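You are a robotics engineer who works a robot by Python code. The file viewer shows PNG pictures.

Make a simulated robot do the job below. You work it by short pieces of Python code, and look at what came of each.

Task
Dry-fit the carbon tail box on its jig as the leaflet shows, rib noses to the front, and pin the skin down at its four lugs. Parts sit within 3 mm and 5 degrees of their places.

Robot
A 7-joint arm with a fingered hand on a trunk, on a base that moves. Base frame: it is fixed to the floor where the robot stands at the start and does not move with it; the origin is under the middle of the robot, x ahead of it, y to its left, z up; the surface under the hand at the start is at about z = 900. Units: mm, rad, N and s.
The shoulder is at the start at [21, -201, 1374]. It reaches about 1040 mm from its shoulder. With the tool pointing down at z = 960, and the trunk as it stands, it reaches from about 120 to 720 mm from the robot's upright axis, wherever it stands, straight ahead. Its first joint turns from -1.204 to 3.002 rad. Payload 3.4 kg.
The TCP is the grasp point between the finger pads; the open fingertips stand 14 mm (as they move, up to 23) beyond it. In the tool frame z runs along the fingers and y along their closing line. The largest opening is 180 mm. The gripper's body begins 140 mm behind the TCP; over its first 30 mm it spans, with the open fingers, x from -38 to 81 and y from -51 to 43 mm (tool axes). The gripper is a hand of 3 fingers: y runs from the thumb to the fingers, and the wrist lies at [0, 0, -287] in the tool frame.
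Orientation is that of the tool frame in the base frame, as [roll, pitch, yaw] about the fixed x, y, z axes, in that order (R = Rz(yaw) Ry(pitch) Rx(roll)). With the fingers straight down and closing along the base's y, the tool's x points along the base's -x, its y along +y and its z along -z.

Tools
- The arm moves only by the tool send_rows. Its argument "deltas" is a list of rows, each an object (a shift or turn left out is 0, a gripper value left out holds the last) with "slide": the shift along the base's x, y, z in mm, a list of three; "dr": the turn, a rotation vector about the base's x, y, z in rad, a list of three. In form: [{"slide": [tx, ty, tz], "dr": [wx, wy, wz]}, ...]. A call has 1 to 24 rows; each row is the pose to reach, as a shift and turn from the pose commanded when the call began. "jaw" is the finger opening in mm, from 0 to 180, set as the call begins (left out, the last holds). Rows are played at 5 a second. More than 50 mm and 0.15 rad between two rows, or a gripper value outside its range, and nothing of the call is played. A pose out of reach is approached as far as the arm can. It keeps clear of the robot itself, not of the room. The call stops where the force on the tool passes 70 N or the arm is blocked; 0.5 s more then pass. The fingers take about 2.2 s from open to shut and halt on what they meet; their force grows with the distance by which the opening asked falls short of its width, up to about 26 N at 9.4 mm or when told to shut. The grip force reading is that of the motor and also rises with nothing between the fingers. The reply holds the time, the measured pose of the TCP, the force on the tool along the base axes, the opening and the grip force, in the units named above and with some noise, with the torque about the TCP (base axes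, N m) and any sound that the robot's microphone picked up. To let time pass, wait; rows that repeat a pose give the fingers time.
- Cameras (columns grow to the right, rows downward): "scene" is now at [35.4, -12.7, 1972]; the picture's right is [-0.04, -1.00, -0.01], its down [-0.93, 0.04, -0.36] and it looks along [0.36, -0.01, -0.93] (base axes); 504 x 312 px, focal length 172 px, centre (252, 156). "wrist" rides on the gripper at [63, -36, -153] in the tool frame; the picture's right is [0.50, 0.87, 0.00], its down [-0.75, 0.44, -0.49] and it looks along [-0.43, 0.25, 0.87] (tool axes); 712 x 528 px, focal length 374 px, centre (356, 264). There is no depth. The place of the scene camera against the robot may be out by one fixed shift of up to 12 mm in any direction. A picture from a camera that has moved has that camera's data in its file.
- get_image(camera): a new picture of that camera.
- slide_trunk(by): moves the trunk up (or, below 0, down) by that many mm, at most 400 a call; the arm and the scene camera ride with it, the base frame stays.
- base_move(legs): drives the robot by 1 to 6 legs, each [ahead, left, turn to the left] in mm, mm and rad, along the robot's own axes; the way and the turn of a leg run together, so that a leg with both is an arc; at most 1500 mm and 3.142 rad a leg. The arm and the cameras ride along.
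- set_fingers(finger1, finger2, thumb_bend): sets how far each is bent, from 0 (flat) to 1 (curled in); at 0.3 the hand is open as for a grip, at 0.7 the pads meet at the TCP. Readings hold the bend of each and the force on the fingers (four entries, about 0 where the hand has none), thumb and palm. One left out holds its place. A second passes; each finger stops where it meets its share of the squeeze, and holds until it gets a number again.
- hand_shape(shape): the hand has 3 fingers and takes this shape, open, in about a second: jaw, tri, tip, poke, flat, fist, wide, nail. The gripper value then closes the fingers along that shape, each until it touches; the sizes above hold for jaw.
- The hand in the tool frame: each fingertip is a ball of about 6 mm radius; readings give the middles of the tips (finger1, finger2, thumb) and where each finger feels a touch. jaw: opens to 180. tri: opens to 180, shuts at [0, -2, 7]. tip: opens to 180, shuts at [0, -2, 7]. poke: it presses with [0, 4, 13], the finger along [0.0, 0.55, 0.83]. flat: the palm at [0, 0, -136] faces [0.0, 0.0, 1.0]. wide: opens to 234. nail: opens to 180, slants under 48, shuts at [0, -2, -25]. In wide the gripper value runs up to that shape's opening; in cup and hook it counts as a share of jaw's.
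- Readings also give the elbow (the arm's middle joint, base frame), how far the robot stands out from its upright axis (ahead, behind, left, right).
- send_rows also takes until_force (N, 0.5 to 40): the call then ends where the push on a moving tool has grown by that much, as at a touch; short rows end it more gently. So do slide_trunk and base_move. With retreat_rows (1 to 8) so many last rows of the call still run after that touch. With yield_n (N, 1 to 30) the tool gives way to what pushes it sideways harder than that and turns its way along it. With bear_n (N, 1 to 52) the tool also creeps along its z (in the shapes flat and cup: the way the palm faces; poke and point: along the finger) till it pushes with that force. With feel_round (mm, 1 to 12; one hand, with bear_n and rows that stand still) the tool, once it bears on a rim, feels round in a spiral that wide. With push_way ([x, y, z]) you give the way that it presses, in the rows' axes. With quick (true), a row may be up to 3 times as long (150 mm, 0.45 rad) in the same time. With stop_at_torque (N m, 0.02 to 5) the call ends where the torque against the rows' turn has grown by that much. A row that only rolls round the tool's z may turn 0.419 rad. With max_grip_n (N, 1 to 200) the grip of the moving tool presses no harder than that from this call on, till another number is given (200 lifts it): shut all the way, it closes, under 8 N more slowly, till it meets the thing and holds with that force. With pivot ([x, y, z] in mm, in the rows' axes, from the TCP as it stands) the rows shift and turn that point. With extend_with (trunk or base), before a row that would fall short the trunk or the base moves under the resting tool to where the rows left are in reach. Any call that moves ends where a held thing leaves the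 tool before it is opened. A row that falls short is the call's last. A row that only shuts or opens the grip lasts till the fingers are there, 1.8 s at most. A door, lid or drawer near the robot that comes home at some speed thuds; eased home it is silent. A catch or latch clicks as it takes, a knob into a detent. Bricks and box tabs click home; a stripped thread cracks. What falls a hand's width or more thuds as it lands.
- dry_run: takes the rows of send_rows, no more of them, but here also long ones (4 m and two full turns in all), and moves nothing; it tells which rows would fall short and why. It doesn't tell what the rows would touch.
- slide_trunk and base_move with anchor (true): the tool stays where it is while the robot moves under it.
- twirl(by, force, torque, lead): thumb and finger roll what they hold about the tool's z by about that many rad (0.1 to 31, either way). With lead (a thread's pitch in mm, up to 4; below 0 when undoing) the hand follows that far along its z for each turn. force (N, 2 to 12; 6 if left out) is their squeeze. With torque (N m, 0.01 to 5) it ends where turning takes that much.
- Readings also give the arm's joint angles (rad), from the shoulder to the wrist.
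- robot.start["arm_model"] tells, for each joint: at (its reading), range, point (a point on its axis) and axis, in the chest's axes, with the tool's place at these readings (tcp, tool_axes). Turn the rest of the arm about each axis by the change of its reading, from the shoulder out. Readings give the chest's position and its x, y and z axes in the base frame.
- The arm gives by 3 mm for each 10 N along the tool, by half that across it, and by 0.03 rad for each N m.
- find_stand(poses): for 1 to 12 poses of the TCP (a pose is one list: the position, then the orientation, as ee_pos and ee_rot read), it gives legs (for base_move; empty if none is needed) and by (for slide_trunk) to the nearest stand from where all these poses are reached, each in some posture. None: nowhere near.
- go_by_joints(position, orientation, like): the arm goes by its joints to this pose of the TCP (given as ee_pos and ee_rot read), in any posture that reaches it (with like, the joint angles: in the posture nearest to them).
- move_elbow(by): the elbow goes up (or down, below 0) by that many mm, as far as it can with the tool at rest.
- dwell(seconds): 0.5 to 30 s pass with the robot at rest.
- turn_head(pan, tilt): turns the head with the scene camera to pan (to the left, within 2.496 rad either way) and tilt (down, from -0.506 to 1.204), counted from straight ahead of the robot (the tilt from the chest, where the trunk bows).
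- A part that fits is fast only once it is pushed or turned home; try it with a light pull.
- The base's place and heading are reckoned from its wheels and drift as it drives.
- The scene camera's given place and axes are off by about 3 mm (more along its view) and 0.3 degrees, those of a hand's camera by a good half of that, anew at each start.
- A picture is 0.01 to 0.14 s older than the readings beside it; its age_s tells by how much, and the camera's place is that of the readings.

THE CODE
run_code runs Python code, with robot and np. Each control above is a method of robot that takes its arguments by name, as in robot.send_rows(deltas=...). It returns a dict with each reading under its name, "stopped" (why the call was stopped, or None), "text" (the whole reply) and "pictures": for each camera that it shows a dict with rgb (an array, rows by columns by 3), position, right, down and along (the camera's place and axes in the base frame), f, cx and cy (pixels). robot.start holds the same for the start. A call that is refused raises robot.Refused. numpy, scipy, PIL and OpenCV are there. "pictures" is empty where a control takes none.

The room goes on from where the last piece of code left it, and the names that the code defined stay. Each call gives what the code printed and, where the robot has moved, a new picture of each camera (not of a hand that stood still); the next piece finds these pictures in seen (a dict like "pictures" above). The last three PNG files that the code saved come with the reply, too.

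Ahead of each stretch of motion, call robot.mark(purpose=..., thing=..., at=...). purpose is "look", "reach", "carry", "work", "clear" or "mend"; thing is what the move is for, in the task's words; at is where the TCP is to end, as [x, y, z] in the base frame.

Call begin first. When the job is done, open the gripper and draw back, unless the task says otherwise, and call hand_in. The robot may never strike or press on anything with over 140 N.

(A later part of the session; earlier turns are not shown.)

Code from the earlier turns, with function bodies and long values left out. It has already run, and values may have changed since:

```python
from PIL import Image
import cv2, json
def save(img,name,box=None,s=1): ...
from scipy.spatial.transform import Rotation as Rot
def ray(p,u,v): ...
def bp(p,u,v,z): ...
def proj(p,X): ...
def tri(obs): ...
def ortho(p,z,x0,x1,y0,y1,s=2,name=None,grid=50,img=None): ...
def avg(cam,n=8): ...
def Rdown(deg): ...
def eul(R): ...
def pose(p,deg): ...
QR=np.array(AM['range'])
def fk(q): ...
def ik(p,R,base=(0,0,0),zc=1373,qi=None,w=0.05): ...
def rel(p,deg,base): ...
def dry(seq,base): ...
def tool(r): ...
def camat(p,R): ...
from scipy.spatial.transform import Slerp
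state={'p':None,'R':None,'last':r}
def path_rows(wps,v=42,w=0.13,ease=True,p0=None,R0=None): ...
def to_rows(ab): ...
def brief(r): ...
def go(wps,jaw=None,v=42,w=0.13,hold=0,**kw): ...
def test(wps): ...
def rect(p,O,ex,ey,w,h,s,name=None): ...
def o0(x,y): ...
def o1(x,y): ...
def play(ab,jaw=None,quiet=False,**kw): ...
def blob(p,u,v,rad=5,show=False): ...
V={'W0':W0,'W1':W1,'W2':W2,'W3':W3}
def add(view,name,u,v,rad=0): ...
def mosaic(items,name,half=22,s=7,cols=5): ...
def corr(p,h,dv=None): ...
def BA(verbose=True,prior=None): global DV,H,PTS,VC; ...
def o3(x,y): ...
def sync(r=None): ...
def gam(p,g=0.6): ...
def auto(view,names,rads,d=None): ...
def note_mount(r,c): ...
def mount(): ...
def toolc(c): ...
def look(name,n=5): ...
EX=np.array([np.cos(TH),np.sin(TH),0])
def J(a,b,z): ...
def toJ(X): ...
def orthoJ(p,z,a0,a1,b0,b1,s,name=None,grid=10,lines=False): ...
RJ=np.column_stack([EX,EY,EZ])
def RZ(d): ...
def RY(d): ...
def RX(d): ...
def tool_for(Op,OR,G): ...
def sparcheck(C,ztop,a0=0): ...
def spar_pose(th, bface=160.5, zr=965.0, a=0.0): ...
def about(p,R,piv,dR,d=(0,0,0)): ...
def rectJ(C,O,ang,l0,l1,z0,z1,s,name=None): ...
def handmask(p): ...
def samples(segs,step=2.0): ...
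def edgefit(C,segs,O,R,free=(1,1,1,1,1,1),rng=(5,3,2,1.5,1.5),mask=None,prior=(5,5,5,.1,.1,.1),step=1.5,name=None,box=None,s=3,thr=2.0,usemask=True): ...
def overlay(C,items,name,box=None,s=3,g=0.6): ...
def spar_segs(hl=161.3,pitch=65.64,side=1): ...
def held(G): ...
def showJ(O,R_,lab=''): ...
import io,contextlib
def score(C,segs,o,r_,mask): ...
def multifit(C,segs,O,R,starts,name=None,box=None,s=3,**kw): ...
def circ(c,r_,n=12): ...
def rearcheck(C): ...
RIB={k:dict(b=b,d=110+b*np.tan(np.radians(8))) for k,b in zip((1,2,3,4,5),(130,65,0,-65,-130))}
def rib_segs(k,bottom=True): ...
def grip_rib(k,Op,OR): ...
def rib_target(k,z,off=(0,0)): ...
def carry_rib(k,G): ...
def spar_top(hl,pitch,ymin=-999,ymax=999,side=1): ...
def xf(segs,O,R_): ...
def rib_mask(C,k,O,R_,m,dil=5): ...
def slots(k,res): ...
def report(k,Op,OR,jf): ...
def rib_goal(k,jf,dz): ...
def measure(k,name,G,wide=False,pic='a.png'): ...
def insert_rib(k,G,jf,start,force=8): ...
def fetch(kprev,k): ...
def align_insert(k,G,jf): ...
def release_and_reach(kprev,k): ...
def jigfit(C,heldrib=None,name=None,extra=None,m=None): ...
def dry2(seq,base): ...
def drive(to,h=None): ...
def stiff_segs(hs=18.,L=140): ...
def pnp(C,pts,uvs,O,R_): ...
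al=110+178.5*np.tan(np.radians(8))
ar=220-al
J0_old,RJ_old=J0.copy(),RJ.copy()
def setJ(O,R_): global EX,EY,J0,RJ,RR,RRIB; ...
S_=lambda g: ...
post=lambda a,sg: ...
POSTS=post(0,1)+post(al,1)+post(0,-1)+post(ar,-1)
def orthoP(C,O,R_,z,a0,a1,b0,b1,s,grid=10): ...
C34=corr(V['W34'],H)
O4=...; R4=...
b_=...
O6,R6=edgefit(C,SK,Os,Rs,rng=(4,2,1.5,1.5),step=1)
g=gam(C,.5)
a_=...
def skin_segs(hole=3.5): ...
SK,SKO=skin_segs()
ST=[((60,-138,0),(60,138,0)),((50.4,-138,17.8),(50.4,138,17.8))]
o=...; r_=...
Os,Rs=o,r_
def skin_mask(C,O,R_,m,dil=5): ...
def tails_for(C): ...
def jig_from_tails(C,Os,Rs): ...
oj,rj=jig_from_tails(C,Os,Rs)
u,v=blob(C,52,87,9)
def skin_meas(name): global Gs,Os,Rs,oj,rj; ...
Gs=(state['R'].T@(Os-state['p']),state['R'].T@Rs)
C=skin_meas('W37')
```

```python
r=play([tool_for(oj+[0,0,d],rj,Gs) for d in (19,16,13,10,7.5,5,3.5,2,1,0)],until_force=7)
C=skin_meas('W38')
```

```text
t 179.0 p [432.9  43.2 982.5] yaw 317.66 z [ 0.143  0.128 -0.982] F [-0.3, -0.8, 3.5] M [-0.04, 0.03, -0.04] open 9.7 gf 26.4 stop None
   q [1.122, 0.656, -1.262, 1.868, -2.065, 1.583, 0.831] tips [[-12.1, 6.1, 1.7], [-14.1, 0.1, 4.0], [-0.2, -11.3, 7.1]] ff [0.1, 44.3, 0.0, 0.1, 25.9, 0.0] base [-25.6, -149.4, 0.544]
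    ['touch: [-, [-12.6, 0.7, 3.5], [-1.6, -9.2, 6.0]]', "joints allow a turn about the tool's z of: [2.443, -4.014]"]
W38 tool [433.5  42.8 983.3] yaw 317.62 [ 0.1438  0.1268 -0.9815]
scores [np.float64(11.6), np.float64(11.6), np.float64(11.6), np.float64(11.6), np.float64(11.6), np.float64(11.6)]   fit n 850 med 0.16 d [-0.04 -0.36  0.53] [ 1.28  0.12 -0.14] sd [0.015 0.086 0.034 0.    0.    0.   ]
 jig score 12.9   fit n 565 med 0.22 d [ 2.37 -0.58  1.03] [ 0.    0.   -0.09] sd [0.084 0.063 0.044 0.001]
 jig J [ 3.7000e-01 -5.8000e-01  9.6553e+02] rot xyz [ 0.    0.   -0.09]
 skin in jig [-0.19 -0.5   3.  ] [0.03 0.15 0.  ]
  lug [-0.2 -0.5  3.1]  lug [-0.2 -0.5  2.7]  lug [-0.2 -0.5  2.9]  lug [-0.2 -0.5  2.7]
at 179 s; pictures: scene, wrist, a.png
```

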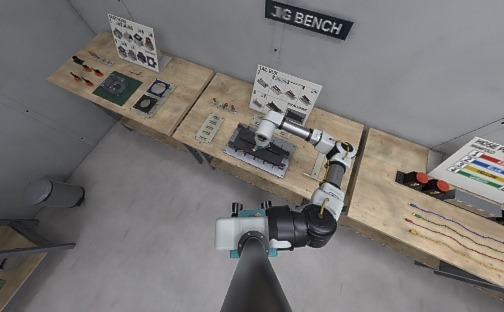

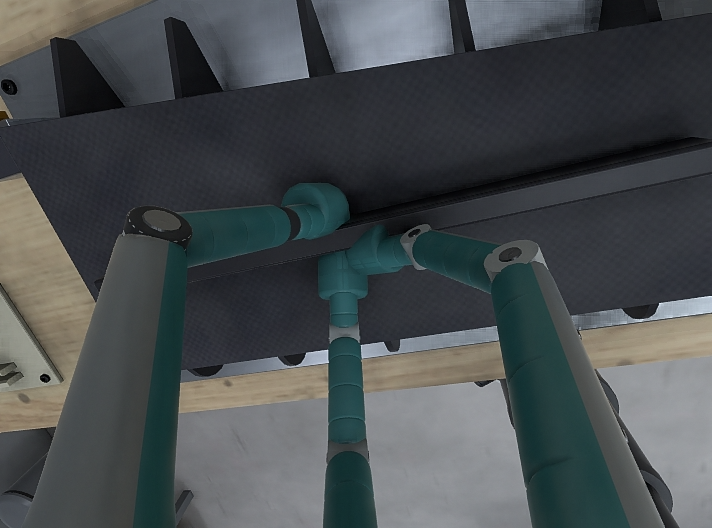

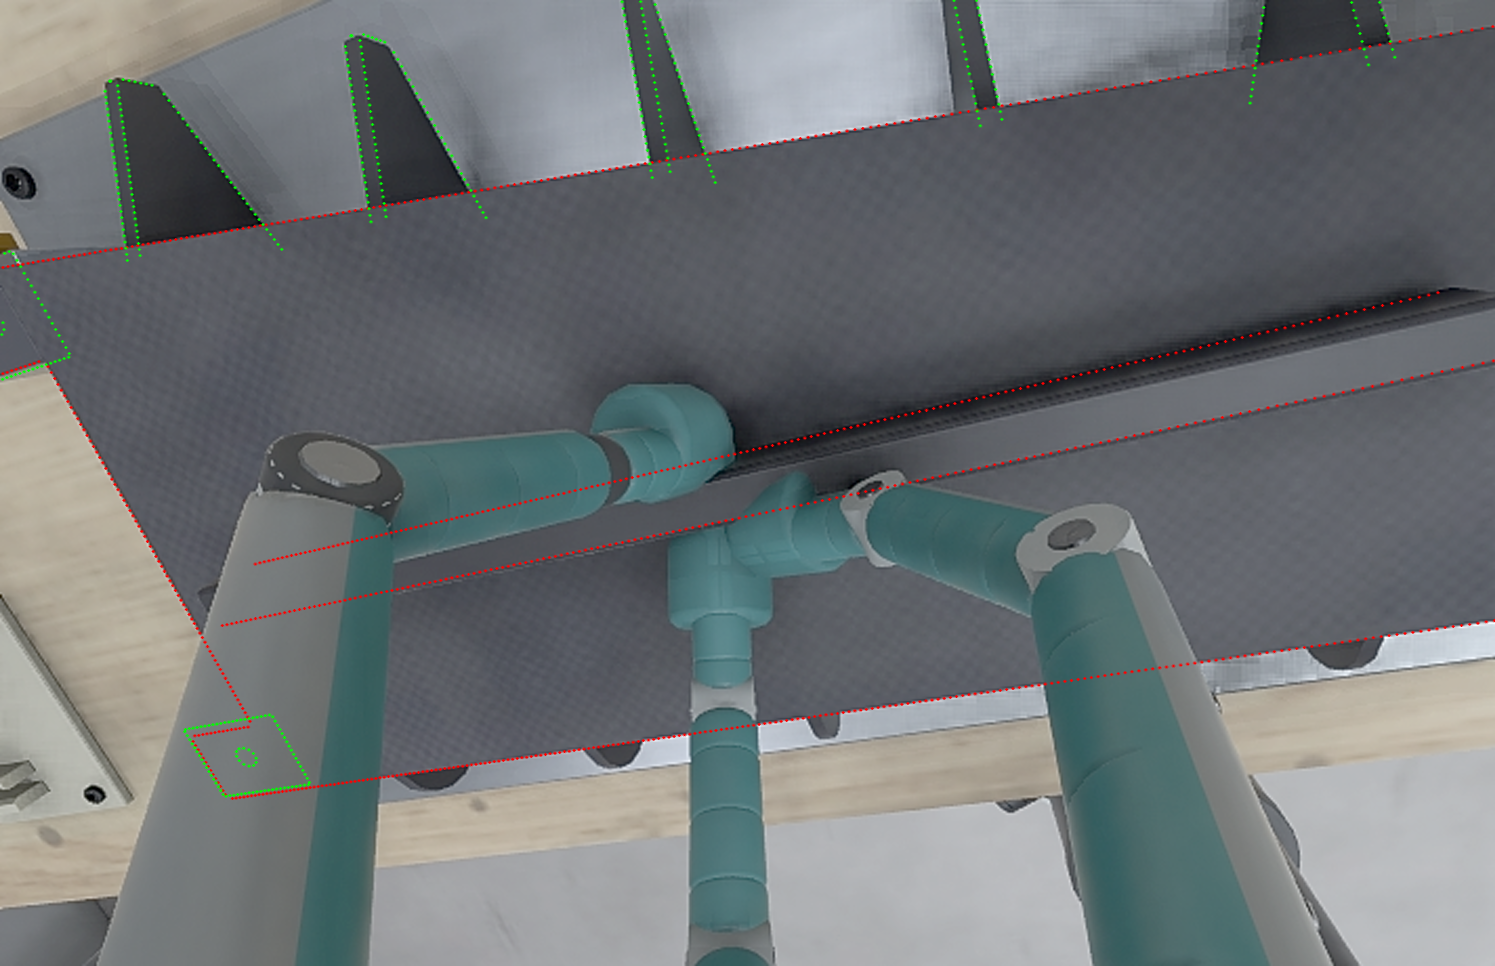

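```python
for k in V:
    if k not in VC: VC[k]=corr(V[k],H)
save(np.hstack([gam(V[k],.8)['rgb'][0:290,10:270] for k in ('W22','W23')]),'a.png',None,2.9)
o=[ortho(gam(VC[k],.8),913,560,680,340,580,3.1,None,grid=10) for k in ('W22','W23','W1','h1')]
Image.fromarray(np.vstack([np.hstack(o[:2]),np.hstack(o[2:])])).save('b.png')
save(np.hstack([gam(V[k],.8)['rgb'][y0:y0+150,x0:x0+130] for k,x0,y0 in (('W19',0,378),('W10',0,235),('W3',130,378))]),'c.png',None,3.8)
```

```text
at 179 s; pictures: a.png, b.png, c.png
```

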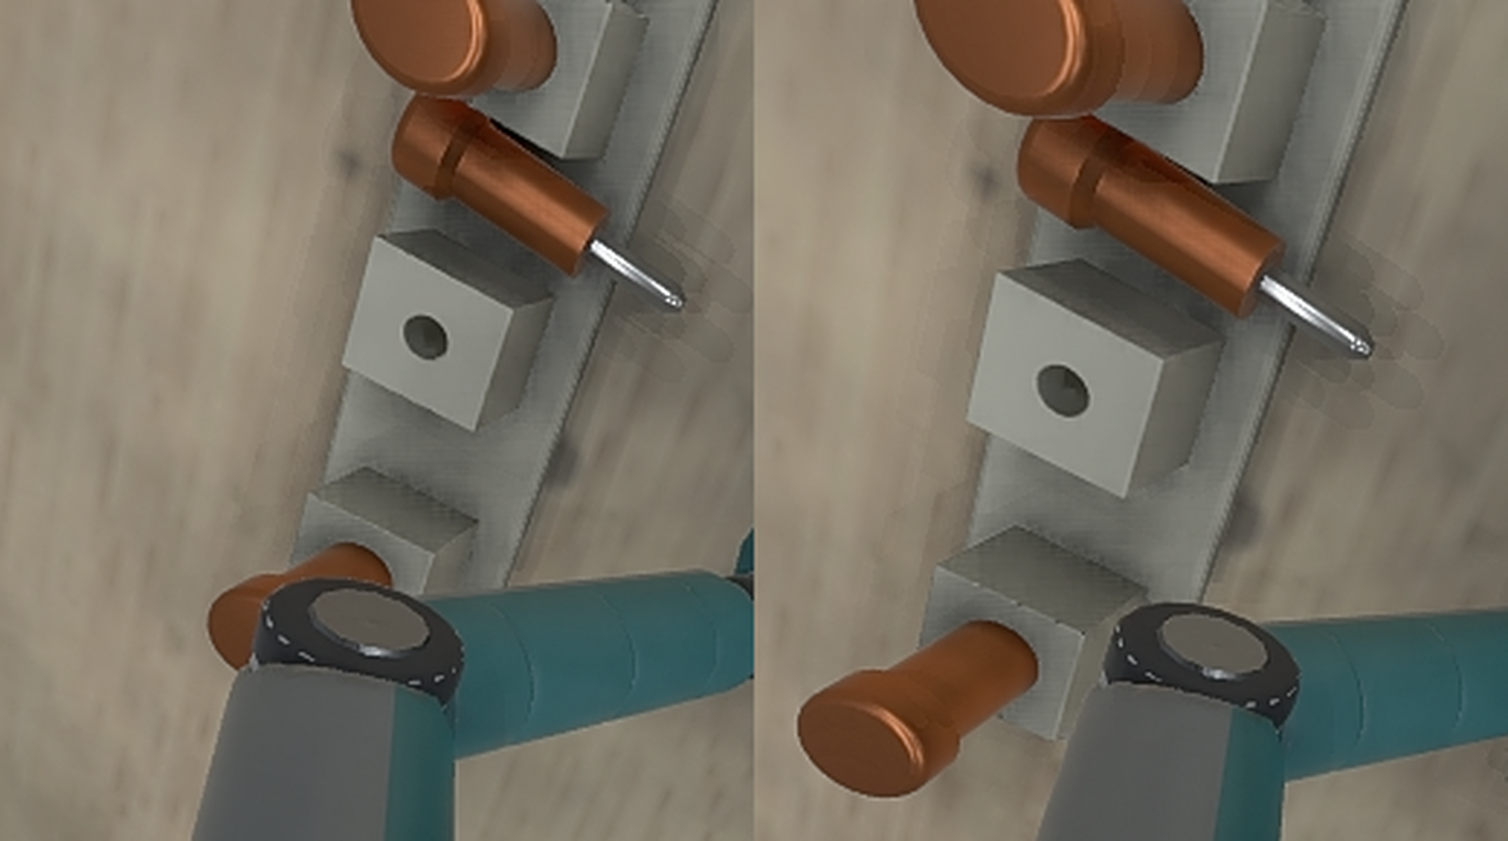

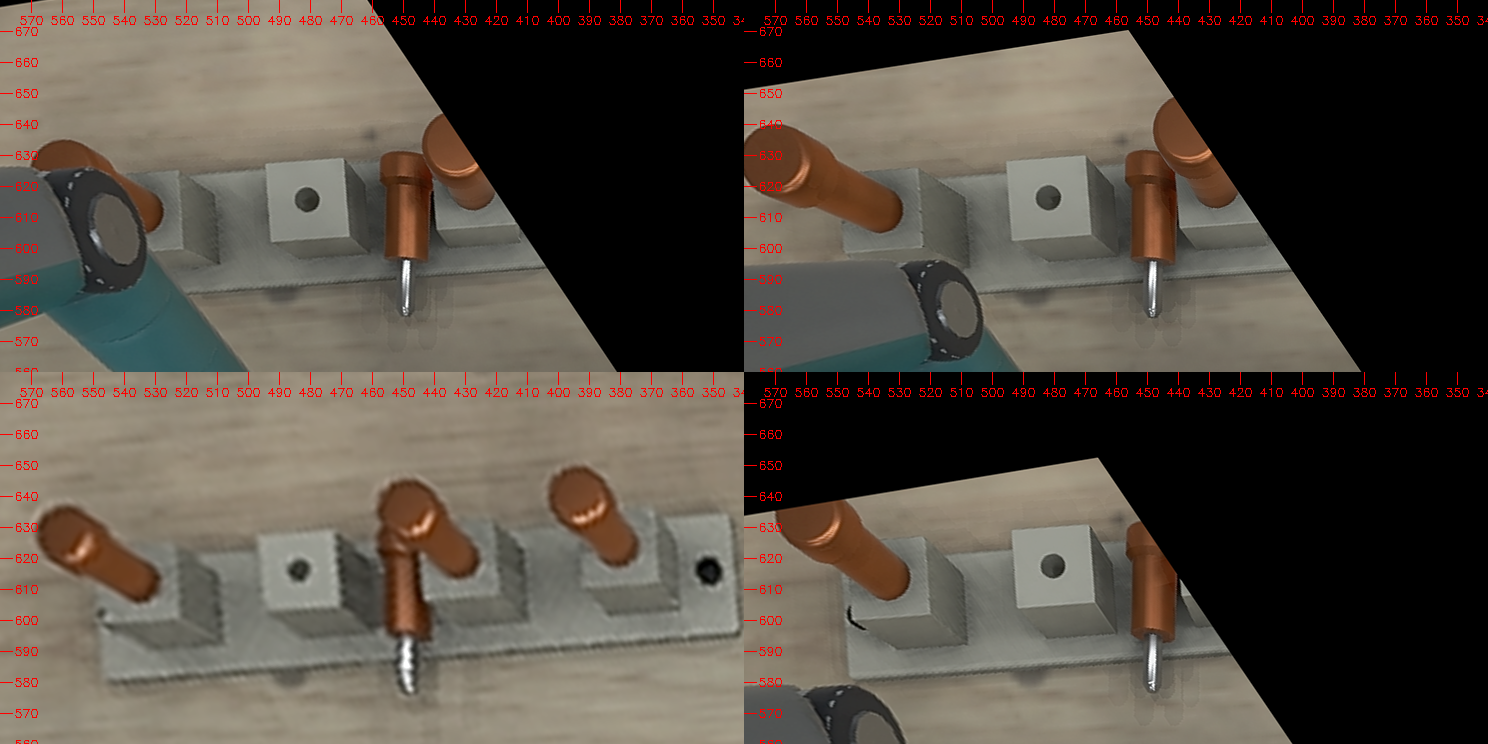

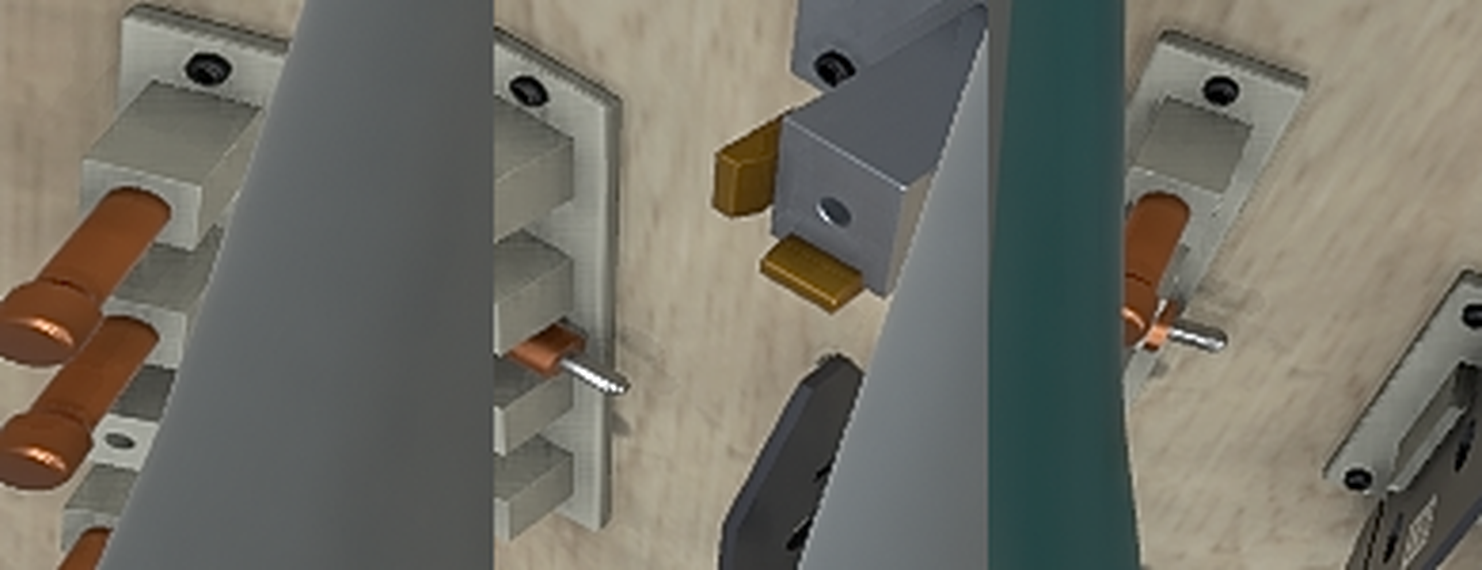

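```python
p,R=state['p'].copy(),state['R'].copy()
robot.mark(purpose='clear',thing='skin',at=list(map(float,p+[0,0,60])))
Rv=Rdown(290)
sl=Slerp([0,1],Rot.from_matrix(np.array([R,Rv])));S_=lambda g:sl(g).as_matrix()
ab=[(p+[0,0,1.0],R),(p+[0,0,1.5]-1*EX,S_(0.1)),(p+[0,0,2.5]-3*EX,S_(0.3)),(p+[0,0,3]-4*EX,S_(0.5)),(p+[0,0,4]-4*EX,S_(0.7))]
r=play(ab,jaw=42)
C=look('W39')
save(gam(C,.6)['rgb'],'a.png',(200,120,520,360),4)
```

```text
t 180.6 p [428.4  42.8 984.5] yaw 298.12 z [ 0.045  0.027 -0.999] F [-4.8, 1.0, 1.5] M [-0.03, 0.05, -0.19] open 51.1 gf 0.1 stop None
   q [1.124, 0.59, -1.23, 1.744, -1.976, 1.682, 1.108] tips [[31.1, 18.9, 7.6], [-30.7, 20.4, 6.8], [-0.2, -26.7, 8.0]] ff [5.0, 0.6, 0.1, 0.1, 0.0, 0.1] base [-25.6, -149.3, 0.544]
    ['touch: [[33.9, 16.5, 7.3], [-28.1, 24.0, 15.2], -]', "joints allow a turn about the tool's z of: [2.094, -4.189]"]
W39 tool [428.7  43.3 983.8] yaw 298.04 [ 0.0467  0.0242 -0.9986]
at 181 s; pictures: scene, wrist, a.png
```

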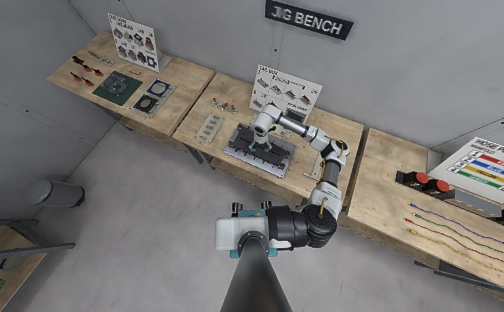

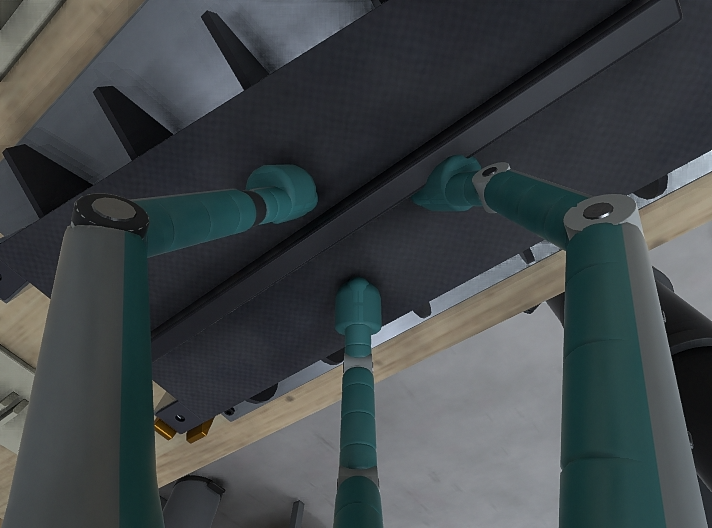

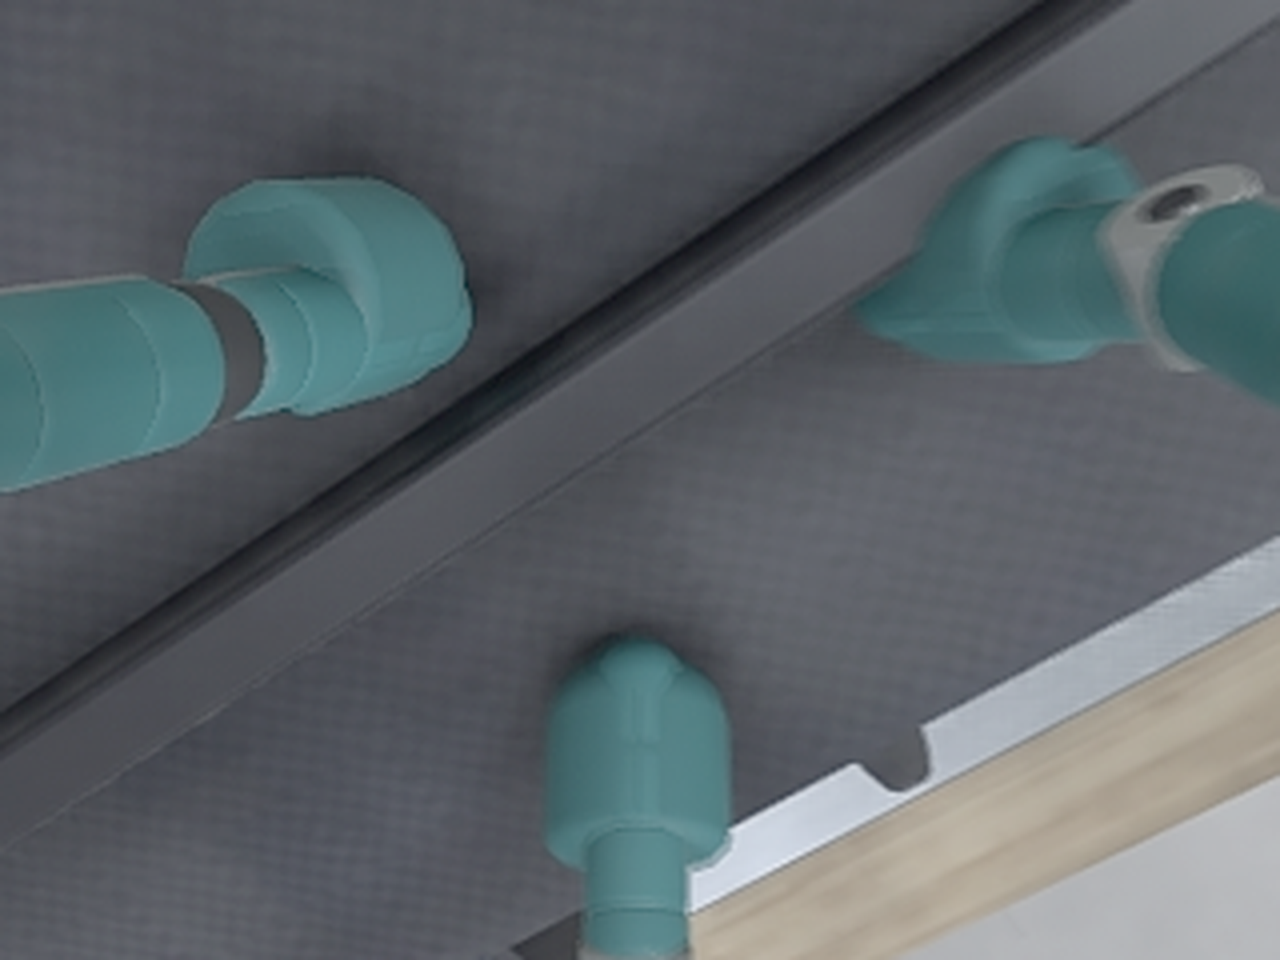

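```python
import inspect
r=state['last']
p,R=state['p'],state['R']
for t in r['fingertips']:
    print(toJ(p+R@np.array(t)).round(1))
for t in r['touch']:
    if t is not None: print('touch',toJ(p+R@np.array(t)).round(1))
C=avg('wrist',4);S=avg('scene',4)
save(gam(C,0.6)['rgb'],'w.png',None,1.5)
save(gam(S,0.7)['rgb'],'s.png',(100,20,400,260),3)
```

```text
[ 45.9 -40.8 975.3]
[ 19.1  14.9 975.9]
[ 74.6   6.4 977.2]
touch [ 49.3 -42.4 975.7]
touch [ 17.3  11.2 967.4]
at 181 s; pictures: w.png, s.png
```

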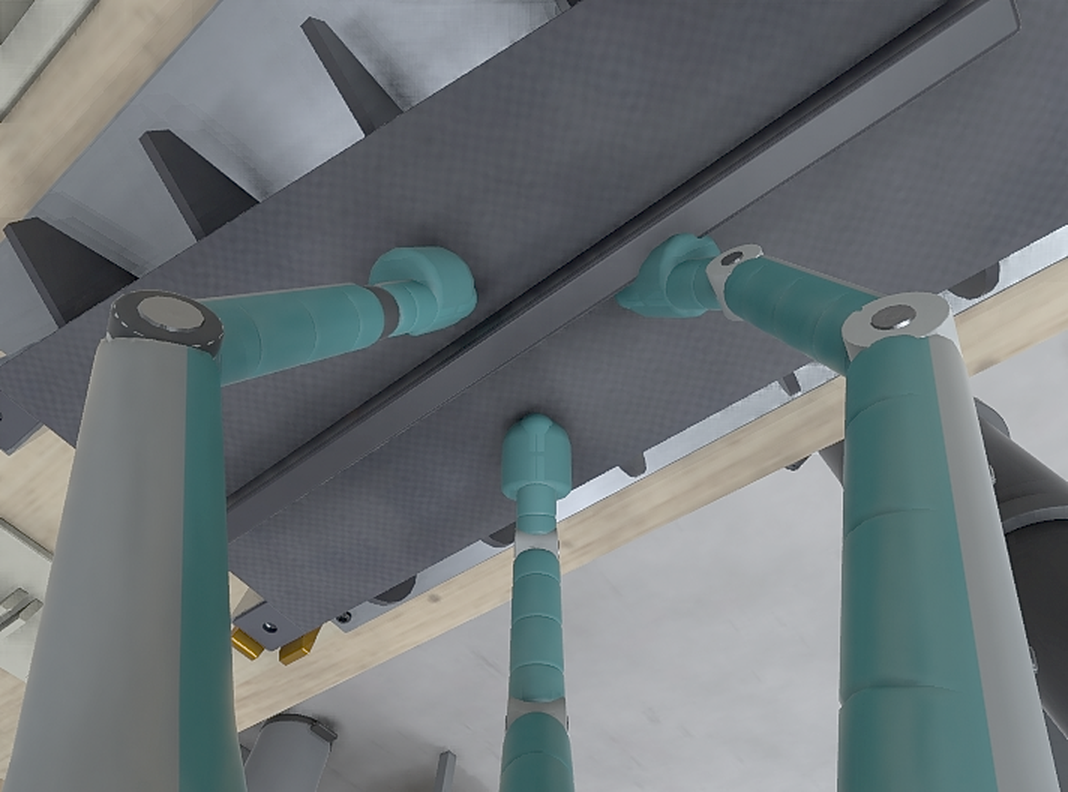

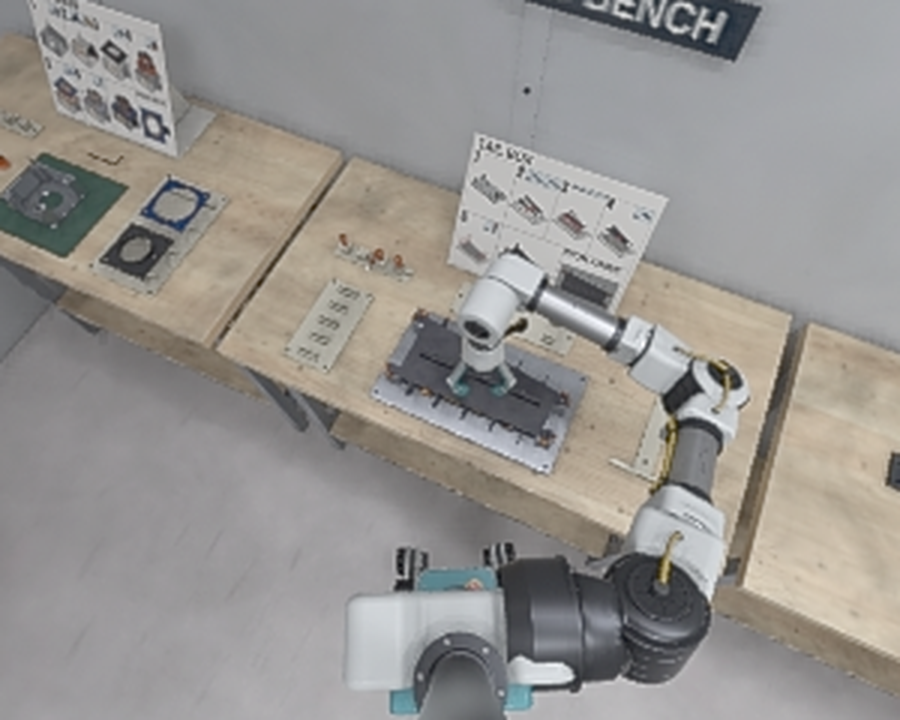

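```python
p0=state['p'].copy();R0=state['R'].copy()
robot.mark(purpose='clear',thing='skin',at=[float(p0[0]),float(p0[1]),1070.])
r=play([(p0+[-0.7,0,0.7],RZ(-5)@R0),(p0+[-1.2,0,1.5],RZ(-11)@R0),(p0+[-1.5,0,4],RZ(-16)@R0)])
print(r['finger forces'],r['touch'])
if max(r['finger forces'])<1.5:
    r=go([(p0+[-1.5,0,25],Rdown(278)),(np.array([p0[0],p0[1],1070.]),Rdown(274))],v=35)
    C=look('sk_done')
    save(gam(C,0.6)['rgb'],'w.png',None,1.5)
```

```text
t 182.5 p [428.   42.7 987.2] yaw 282.36 z [ 0.057  0.012 -0.998] F [-1.8, -0.9, -0.7] M [0.02, -0.01, -0.04] open 40.9 gf 0.0 stop None
   q [1.11, 0.572, -1.204, 1.747, -1.998, 1.724, 1.388] tips [[21.4, 7.9, 6.1], [-23.8, 14.0, 6.8], [-0.2, -26.7, 8.0]] ff [1.6, 0.1, 0.1, 0.0, 0.0, 0.0] base [-25.6, -149.3, 0.544]
    ['touch: [[21.3, 2.9, 6.8], -, -]', "joints allow a turn about the tool's z of: [1.745, -4.363]"]
[1.6, 0.1, 0.1, 0.0, 0.0, 0.0] [[21.3, 2.9, 6.8], None, None]
at 183 s; pictures: scene, wrist
```

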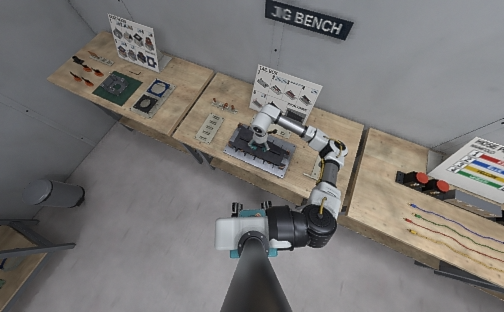

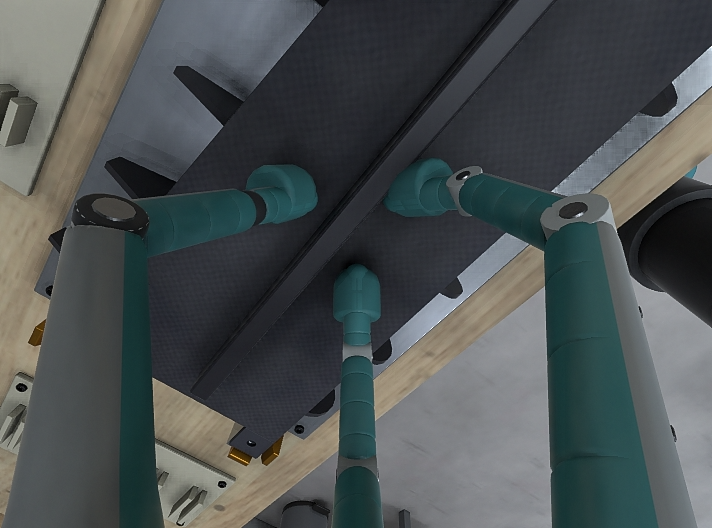

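```python
g=robot.get_image(camera='wrist');print([k for k in g.keys()])
p1=state['p'].copy()
r=play([(p1+[-2.5,0,1.5],Rdown(279)),(p1+[-4.5,0,4],Rdown(276)),(p1+[-5,0,8],Rdown(274))])
print(r['finger forces'],r['touch'])
C=avg('wrist',3);save(gam(C,0.6)['rgb'],'w.png',None,1.5)
```

```text
['stopped', 'text', 'taken', 'pictures']
t 183.7 p [423.5  42.4 994.6] yaw 274.4 z [ 0.006 -0.004 -1.   ] F [-0.1, -0.2, -0.6] M [0.0, -0.01, 0.04] open 42.2 gf 0.1 stop None
   q [1.105, 0.56, -1.173, 1.717, -1.957, 1.756, 1.504] tips [[23.2, 13.1, 7.6], [-23.8, 14.0, 6.8], [-0.2, -26.7, 8.0]] ff [0.0, 0.0, 0.0, 0.0, 0.1, 0.0] base [-25.6, -149.3, 0.544]
    ["joints allow a turn about the tool's z of: [1.571, -4.538]"]
Traceback (most recent call last):
  File "code80", line 4, in <module>
    print(r['finger forces'],r['touch'])
                             ~^^^^^^^^^
KeyError: 'touch'
at 184 s; pictures: scene, wrist
```

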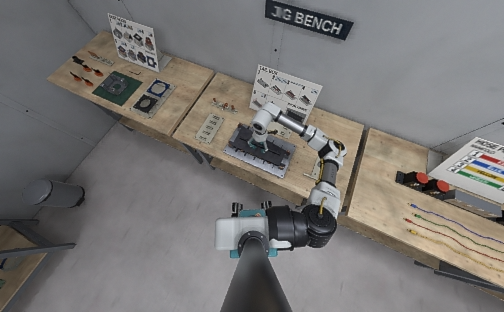

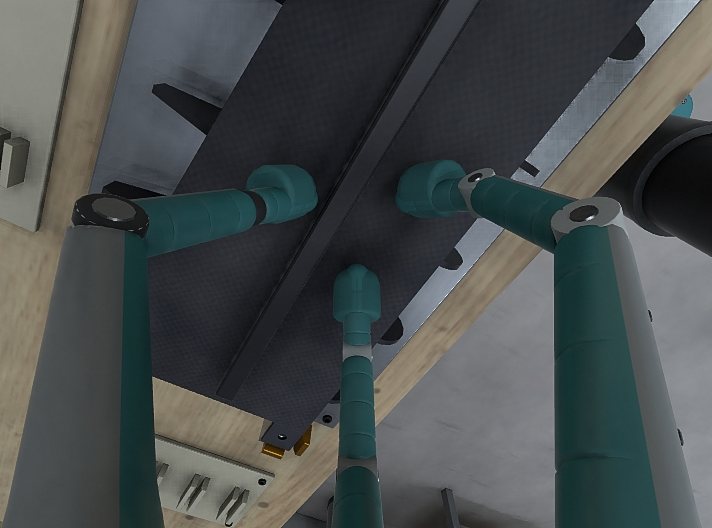

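```python
p1=state['p'].copy()
r=go([(np.array([p1[0],p1[1],1075.]),Rdown(274))],v=38)
C=look('sk_done')
save(gam(C,0.6)['rgb'],'w.png',None,1.5)
starts=[(0,0,0,0,0,0),(2,0,0,0,0,0),(-2,0,0,0,0,0),(0,2,0,0,0,0),(0,-2,0,0,0,0),(0,0,2,0,0,0)]
o,r_=multifit(C,SK+ST,J(0,0,967.8),RJ,starts,name='o.png',s=2)
print(toJ(o).round(2),Rot.from_matrix(RJ.T@r_).as_euler('xyz',degrees=True).round(2))
```

```text
t 185.0 p [ 422.3   42.9 1074.5] yaw 274.4 z [ 0.006 -0.004 -1.   ] F [-0.7, -0.3, -0.3] M [-0.02, -0.01, 0.02] open 42.2 gf 0.0 stop None
   q [1.295, 0.576, -1.234, 1.74, -1.784, 1.791, 1.564] tips [[23.2, 13.1, 7.6], [-23.8, 14.0, 6.8], [-0.2, -26.7, 8.0]] ff [0.1, 0.0, 0.0, 0.0, 0.0, 0.0] base [-25.6, -149.4, 0.544]
    ["joints allow a turn about the tool's z of: [1.396, -4.538]"]
sk_done tool [ 422.6   42.8 1073.9] yaw 274.38 [ 0.0063 -0.0024 -1.    ]
scores [np.float64(12.0), np.float64(12.0), np.float64(12.0), np.float64(12.0), np.float64(12.0), np.float64(10.7)]   fit n 614 med 0.19 d [ 1.25  1.23 -0.38] [ 0.11  0.12 -0.04] sd [0.022 0.172 0.082 0.001 0.001 0.   ]
[ 1.2500e+00 -7.7000e-01  9.6742e+02] [ 0.11  0.12 -0.04]
at 185 s; pictures: scene, wrist, w.png, o.png
```

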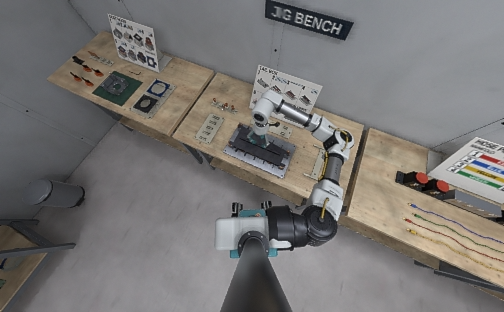

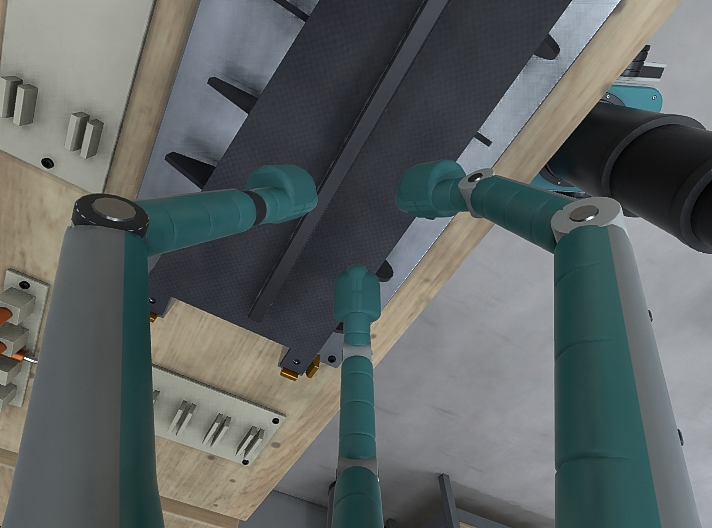

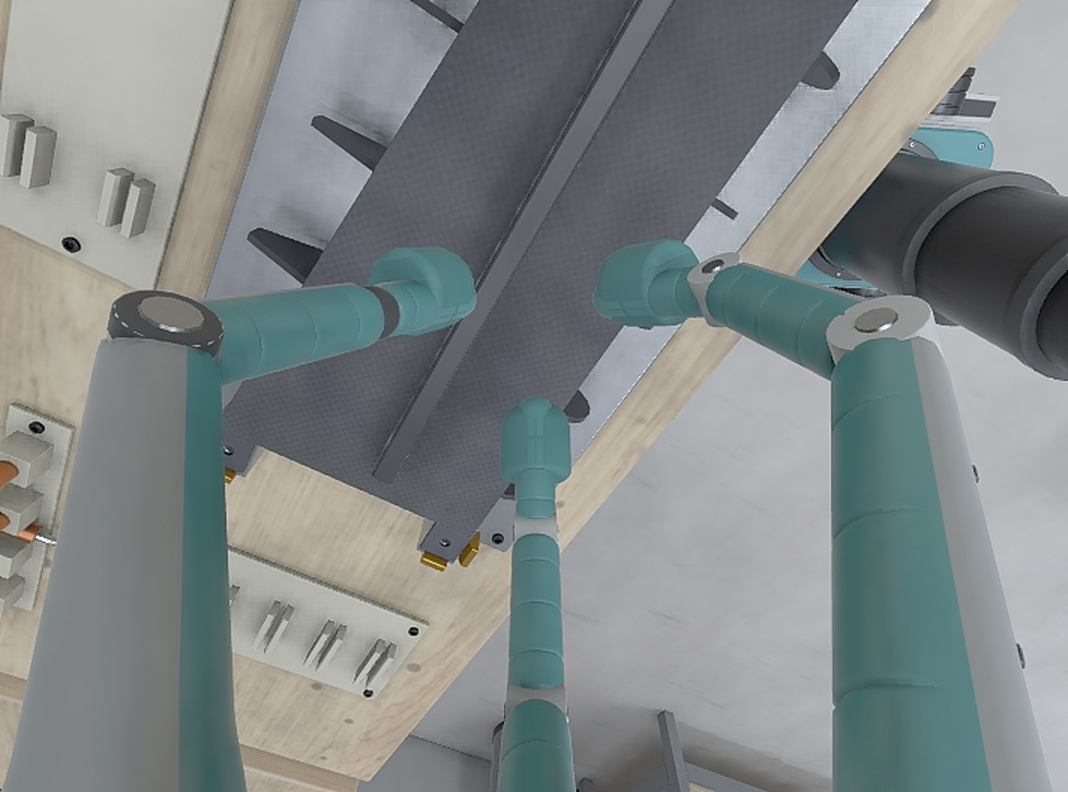

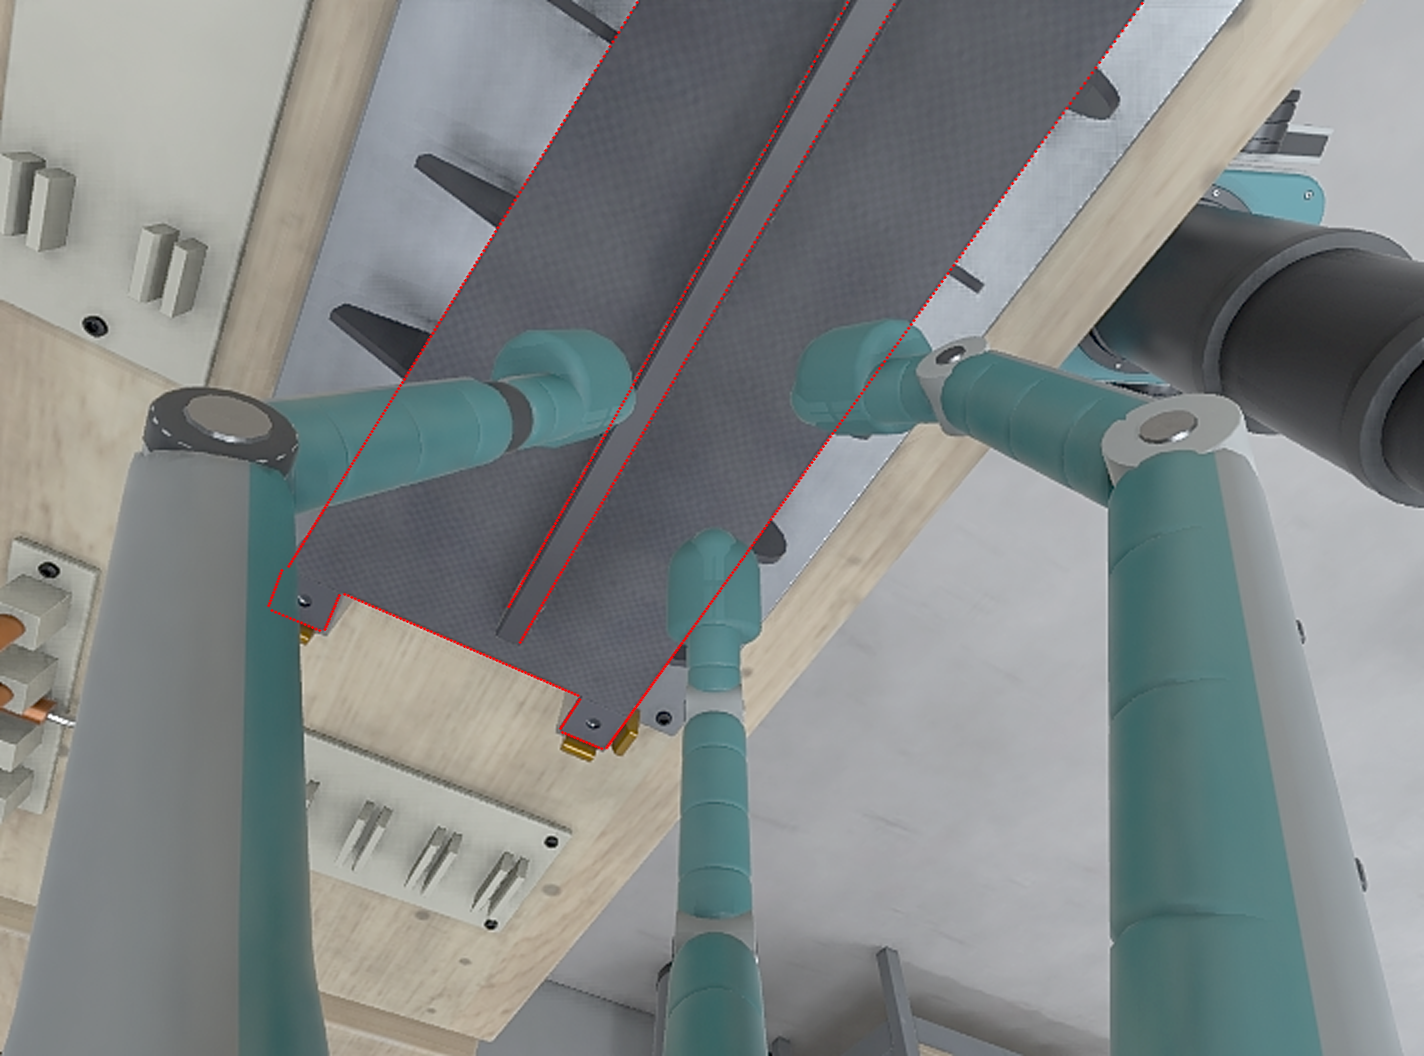

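```python
for base in [(-30,310,0.544),(-30,270,0.544),(-30,230,0.544)]:
    print(base)
    for nm,p in [('p3',(607,522,955)),('p1',(617,378,955)),('NL',(362,228.6,990)),('FL',(497,238.7,990)),('NR',(388.6,-127,990)),('FR',(473.4,-121,990))]:
        print('  ',nm,dry2([((p[0],p[1],1040),274),(p,274)],base)[:150])
```

```text
(-30, 310, 0.544)
   p3 every row is in reach
   p1 every row is in reach
   NL every row is in reach
   FL every row is in reach
   NR every row is in reach
   FR every row is in reach
(-30, 270, 0.544)
   p3 every row is in reach
   p1 every row is in reach
   NL every row is in reach
   FL every row is in reach
   NR every row is in reach
   FR every row is in reach
(-30, 230, 0.544)
   p3 every row is in reach
   p1 every row is in reach
   NL every row is in reach
   FL every row is in reach
   NR every row is in reach
   FR every row is in reach
at 185 s; pictures: scene, wrist
```

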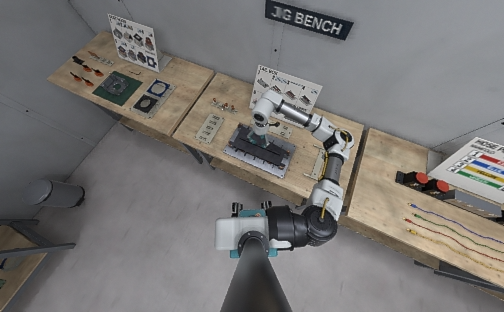

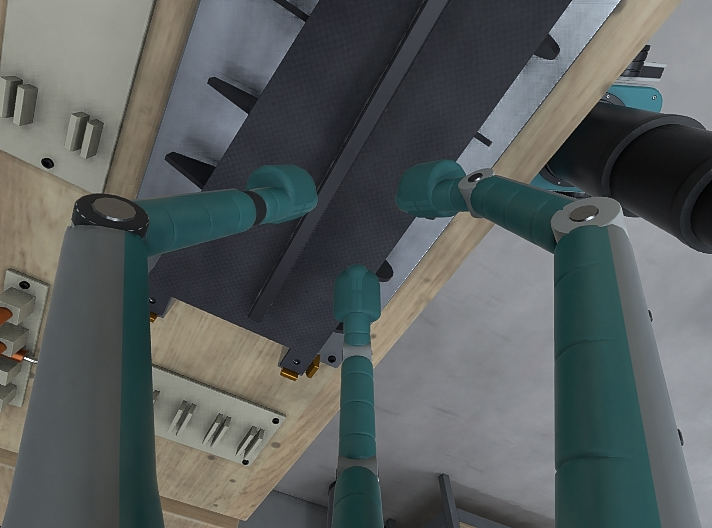

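```python
def Rtilt(yaw,th):
    # th>0: wrist leans toward tool +x side ; th<0: toward -x side
    R=Rdown(yaw); y=R[:,1]
    for s in (1,-1):
        R2=Rot.from_rotvec(y*np.radians(abs(th))*s).as_matrix()@R
        if np.dot(-R2[:,2],R[:,0])*np.sign(th)>=0: return R2
print(QR.round(2).tolist())
qn=np.array(state['last']['joint angles'])
def chain(seq,base,q):
    for nm,p,R in seq:
        q,e=ik(p,R,base,1375,q,w=0.02)
        m=np.minimum(q-QR[:,0],QR[:,1]-q)
        print('   %-8s'%nm,q.round(2),'err %.2f'%e,'margin %.2f j%d'%(m.min(),m.argmin()+1))
    return q
for base in [(-30,310,0.544),(-30,260,0.544)]:
    print(base)
    q=chain([('p3',(607,522,960),Rdown(274)),('tip0',(585,448,960),Rtilt(320,-15)),('tip',(585,448,918),Rtilt(364,-25))],base,qn)
    print('  A: head to -y')
    qa=chain([('mid',(560,420,950),Rtilt(320,-25)),('lay',(555,400,915),Rtilt(274,-25)),('up',(555,390,950),Rtilt(274,0)),('regrip',(555,375,915),Rtilt(274,35)),('mid',(520,300,1040),Rtilt(274,-10)),('FL',(497,239,1000),Rtilt(274,-55)),('NL',(362,229,1000),Rtilt(274,-55))],base,q)
    qa=chain([('NL320',(362,229,1000),Rtilt(320,-55)),('FL364',(497,239,1000),Rtilt(364,-55))],base,qa)
    print('  B: head to +y')
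    qb=chain([('mid',(560,420,950),Rtilt(410,-25)),('lay',(555,400,915),Rtilt(454,-25)),('up',(555,410,950),Rtilt(454,0)),('regrip',(555,425,915),Rtilt(454,35)),('mid',(520,300,1040),Rtilt(454,-10)),('NL',(362,229,1000),Rtilt(454,-55)),('NR',(388,-127,1000),Rtilt(454,-55))],base,q)
```

```text
[[-1.15, 2.97], [-0.4, 2.57], [-2.57, 2.57], [0.03, 2.51], [-2.86, 2.86], [-2.01, 2.01], [-3.0, 3.0]]
(-30, 310, 0.544)
   p3       [ 1.23  0.47 -1.24  1.   -1.92  1.55  0.97] err 0.00 margin 0.46 j6
   tip0     [ 1.25  0.61 -1.38  1.38 -2.07  1.63  0.42] err 0.00 margin 0.38 j6
   tip      [ 1.17  0.74 -1.45  1.66 -2.31  1.38 -0.11] err 0.00 margin 0.55 j5
  A: head to -y
   mid      [ 1.25  0.61 -1.47  1.54 -2.19  1.72  0.59] err 0.00 margin 0.29 j6
   lay      [ 1.19  0.5  -1.41  1.16 -2.05  1.81  1.13] err 0.00 margin 0.20 j6
   up       [ 1.1   0.84 -1.23  1.5  -1.87  1.53  1.09] err 0.00 margin 0.48 j6
   regrip   [ 0.65  1.13 -1.02  1.54 -1.38  0.85  0.55] err 0.00 margin 0.97 j4
   mid      [ 1.21  0.99 -1.21  1.75 -1.82  1.81  1.18] err 0.00 margin 0.20 j6
   FL       [ 1.52  0.57 -2.05  1.46 -1.73  2.01  1.38] err 0.00 margin 0.00 j6
   NL       [ 1.47  0.55 -2.06  1.8  -1.58  2.01  1.8 ] err 0.00 margin 0.00 j6
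   NL320    [ 1.54  0.34 -2.26  2.23 -1.94  2.01  1.71] err 0.00 margin 0.00 j6
   FL364    [ 1.8   0.81 -2.57  2.51 -2.86  1.69  0.89] err 0.46 margin 0.00 j3
  B: head to +y
   mid      [ 1.08  1.04 -1.34  1.81 -2.06  1.05 -1.07] err 0.00 margin 0.70 j4
   lay      [ 0.92  1.05 -1.24  1.54 -1.57  0.98 -2.32] err 0.00 margin 0.68 j7
   up       [ 1.22  0.81 -1.39  1.46 -1.8   1.46 -2.02] err 0.00 margin 0.55 j6
   regrip   [ 1.28  0.29 -1.62  0.88 -1.98  1.84 -2.05] err 0.00 margin 0.16 j6
   mid      [ 1.27  1.26 -1.37  1.83 -1.59  1.36 -2.11] err 0.00 margin 0.65 j6
   NL       [ 2.3   2.43 -2.56  2.04 -1.29  1.18 -3.  ] err 0.00 margin 0.00 j7
   NR       [ 2.47  2.52 -1.89  1.52 -1.43  2.01 -3.  ] err 12.86 margin 0.00 j6
(-30, 260, 0.544)
   p3       [ 1.26  0.32 -1.24  0.82 -1.93  1.53  0.93] err 0.00 margin 0.48 j6
   tip0     [ 1.28  0.48 -1.4   1.24 -2.06  1.62  0.41] err 0.00 margin 0.38 j6
   tip      [ 1.21  0.61 -1.48  1.54 -2.3   1.38 -0.1 ] err 0.00 margin 0.56 j5
  A: head to -y
   mid      [ 1.28  0.48 -1.5   1.4  -2.17  1.71  0.59] err 0.00 margin 0.30 j6
   lay      [ 1.22  0.36 -1.43  1.   -2.05  1.8   1.1 ] err 0.00 margin 0.21 j6
   up       [ 1.13  0.72 -1.24  1.41 -1.89  1.55  1.11] err 0.00 margin 0.46 j6
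   regrip   [ 0.69  1.02 -0.99  1.51 -1.5   0.9   0.66] err 0.00 margin 1.01 j4
   mid      [ 1.24  0.87 -1.24  1.67 -1.83  1.83  1.22] err 0.00 margin 0.18 j6
   FL       [ 1.52  0.44 -2.06  1.33 -1.68  2.01  1.36] err 0.00 margin 0.00 j6
   NL       [ 1.48  0.42 -2.05  1.68 -1.53  2.01  1.78] err 0.00 margin 0.00 j6
   NL320    [ 1.54  0.25 -2.2   2.12 -1.89  2.01  1.65] err 0.00 margin 0.00 j6
   FL364    [ 1.82  0.55 -2.57  2.42 -2.7   1.68  1.07] err 0.00 margin 0.00 j3
  B: head to +y
   mid      [ 1.12  0.91 -1.36  1.74 -2.09  1.09 -1.02] err 0.00 margin 0.77 j4
   lay      [ 0.95  0.94 -1.23  1.48 -1.63  1.01 -2.25] err 0.00 margin 0.75 j7
   up       [ 1.24  0.68 -1.4   1.36 -1.81  1.47 -2.  ] err 0.00 margin 0.53 j6
   regrip   [ 1.29  0.12 -1.61  0.64 -2.    1.83 -2.13] err 0.00 margin 0.18 j6
   mid      [ 1.24  1.13 -1.31  1.79 -1.63  1.41 -2.03] err 0.00 margin 0.60 j6
   NL       [ 1.91  1.97 -2.57  2.17 -1.04  0.61 -3.  ] err 2.04 margin 0.00 j7
   NR       [ 2.53  2.56 -1.94  1.59 -1.44  2.01 -3.  ] err 10.34 margin 0.00 j6
at 185 s; pictures: none, as the robot has not moved
```

```python
robot.mark(purpose='reach',thing='pin',at=[617.,378.,962.])
r=drive((-30,290))
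C=look('arr')
save(gam(C,0.7)['rgb'],'w.png',None,1.5)
```

```text
t 188.3 p [ 423.8  480.3 1073.3] yaw 273.94 z [ 0.004 -0.003 -1.   ] F [-0.7, -0.5, -0.4] M [-0.02, -0.03, 0.01] open 42.2 gf 0.0 stop None
   q [1.297, 0.574, -1.234, 1.738, -1.784, 1.792, 1.564] tips [[23.2, 13.1, 7.6], [-23.8, 14.0, 6.8], [-0.2, -26.7, 8.0]] ff [0.0, 0.1, 0.0, 0.0, 0.1, 0.0] base [-24.5, 290.8, 0.531]
arr tool [ 423.   479.2 1074.6] yaw 274.01 [ 0.0051 -0.0023 -1.    ]
at 188 s; pictures: scene, wrist, w.png
```

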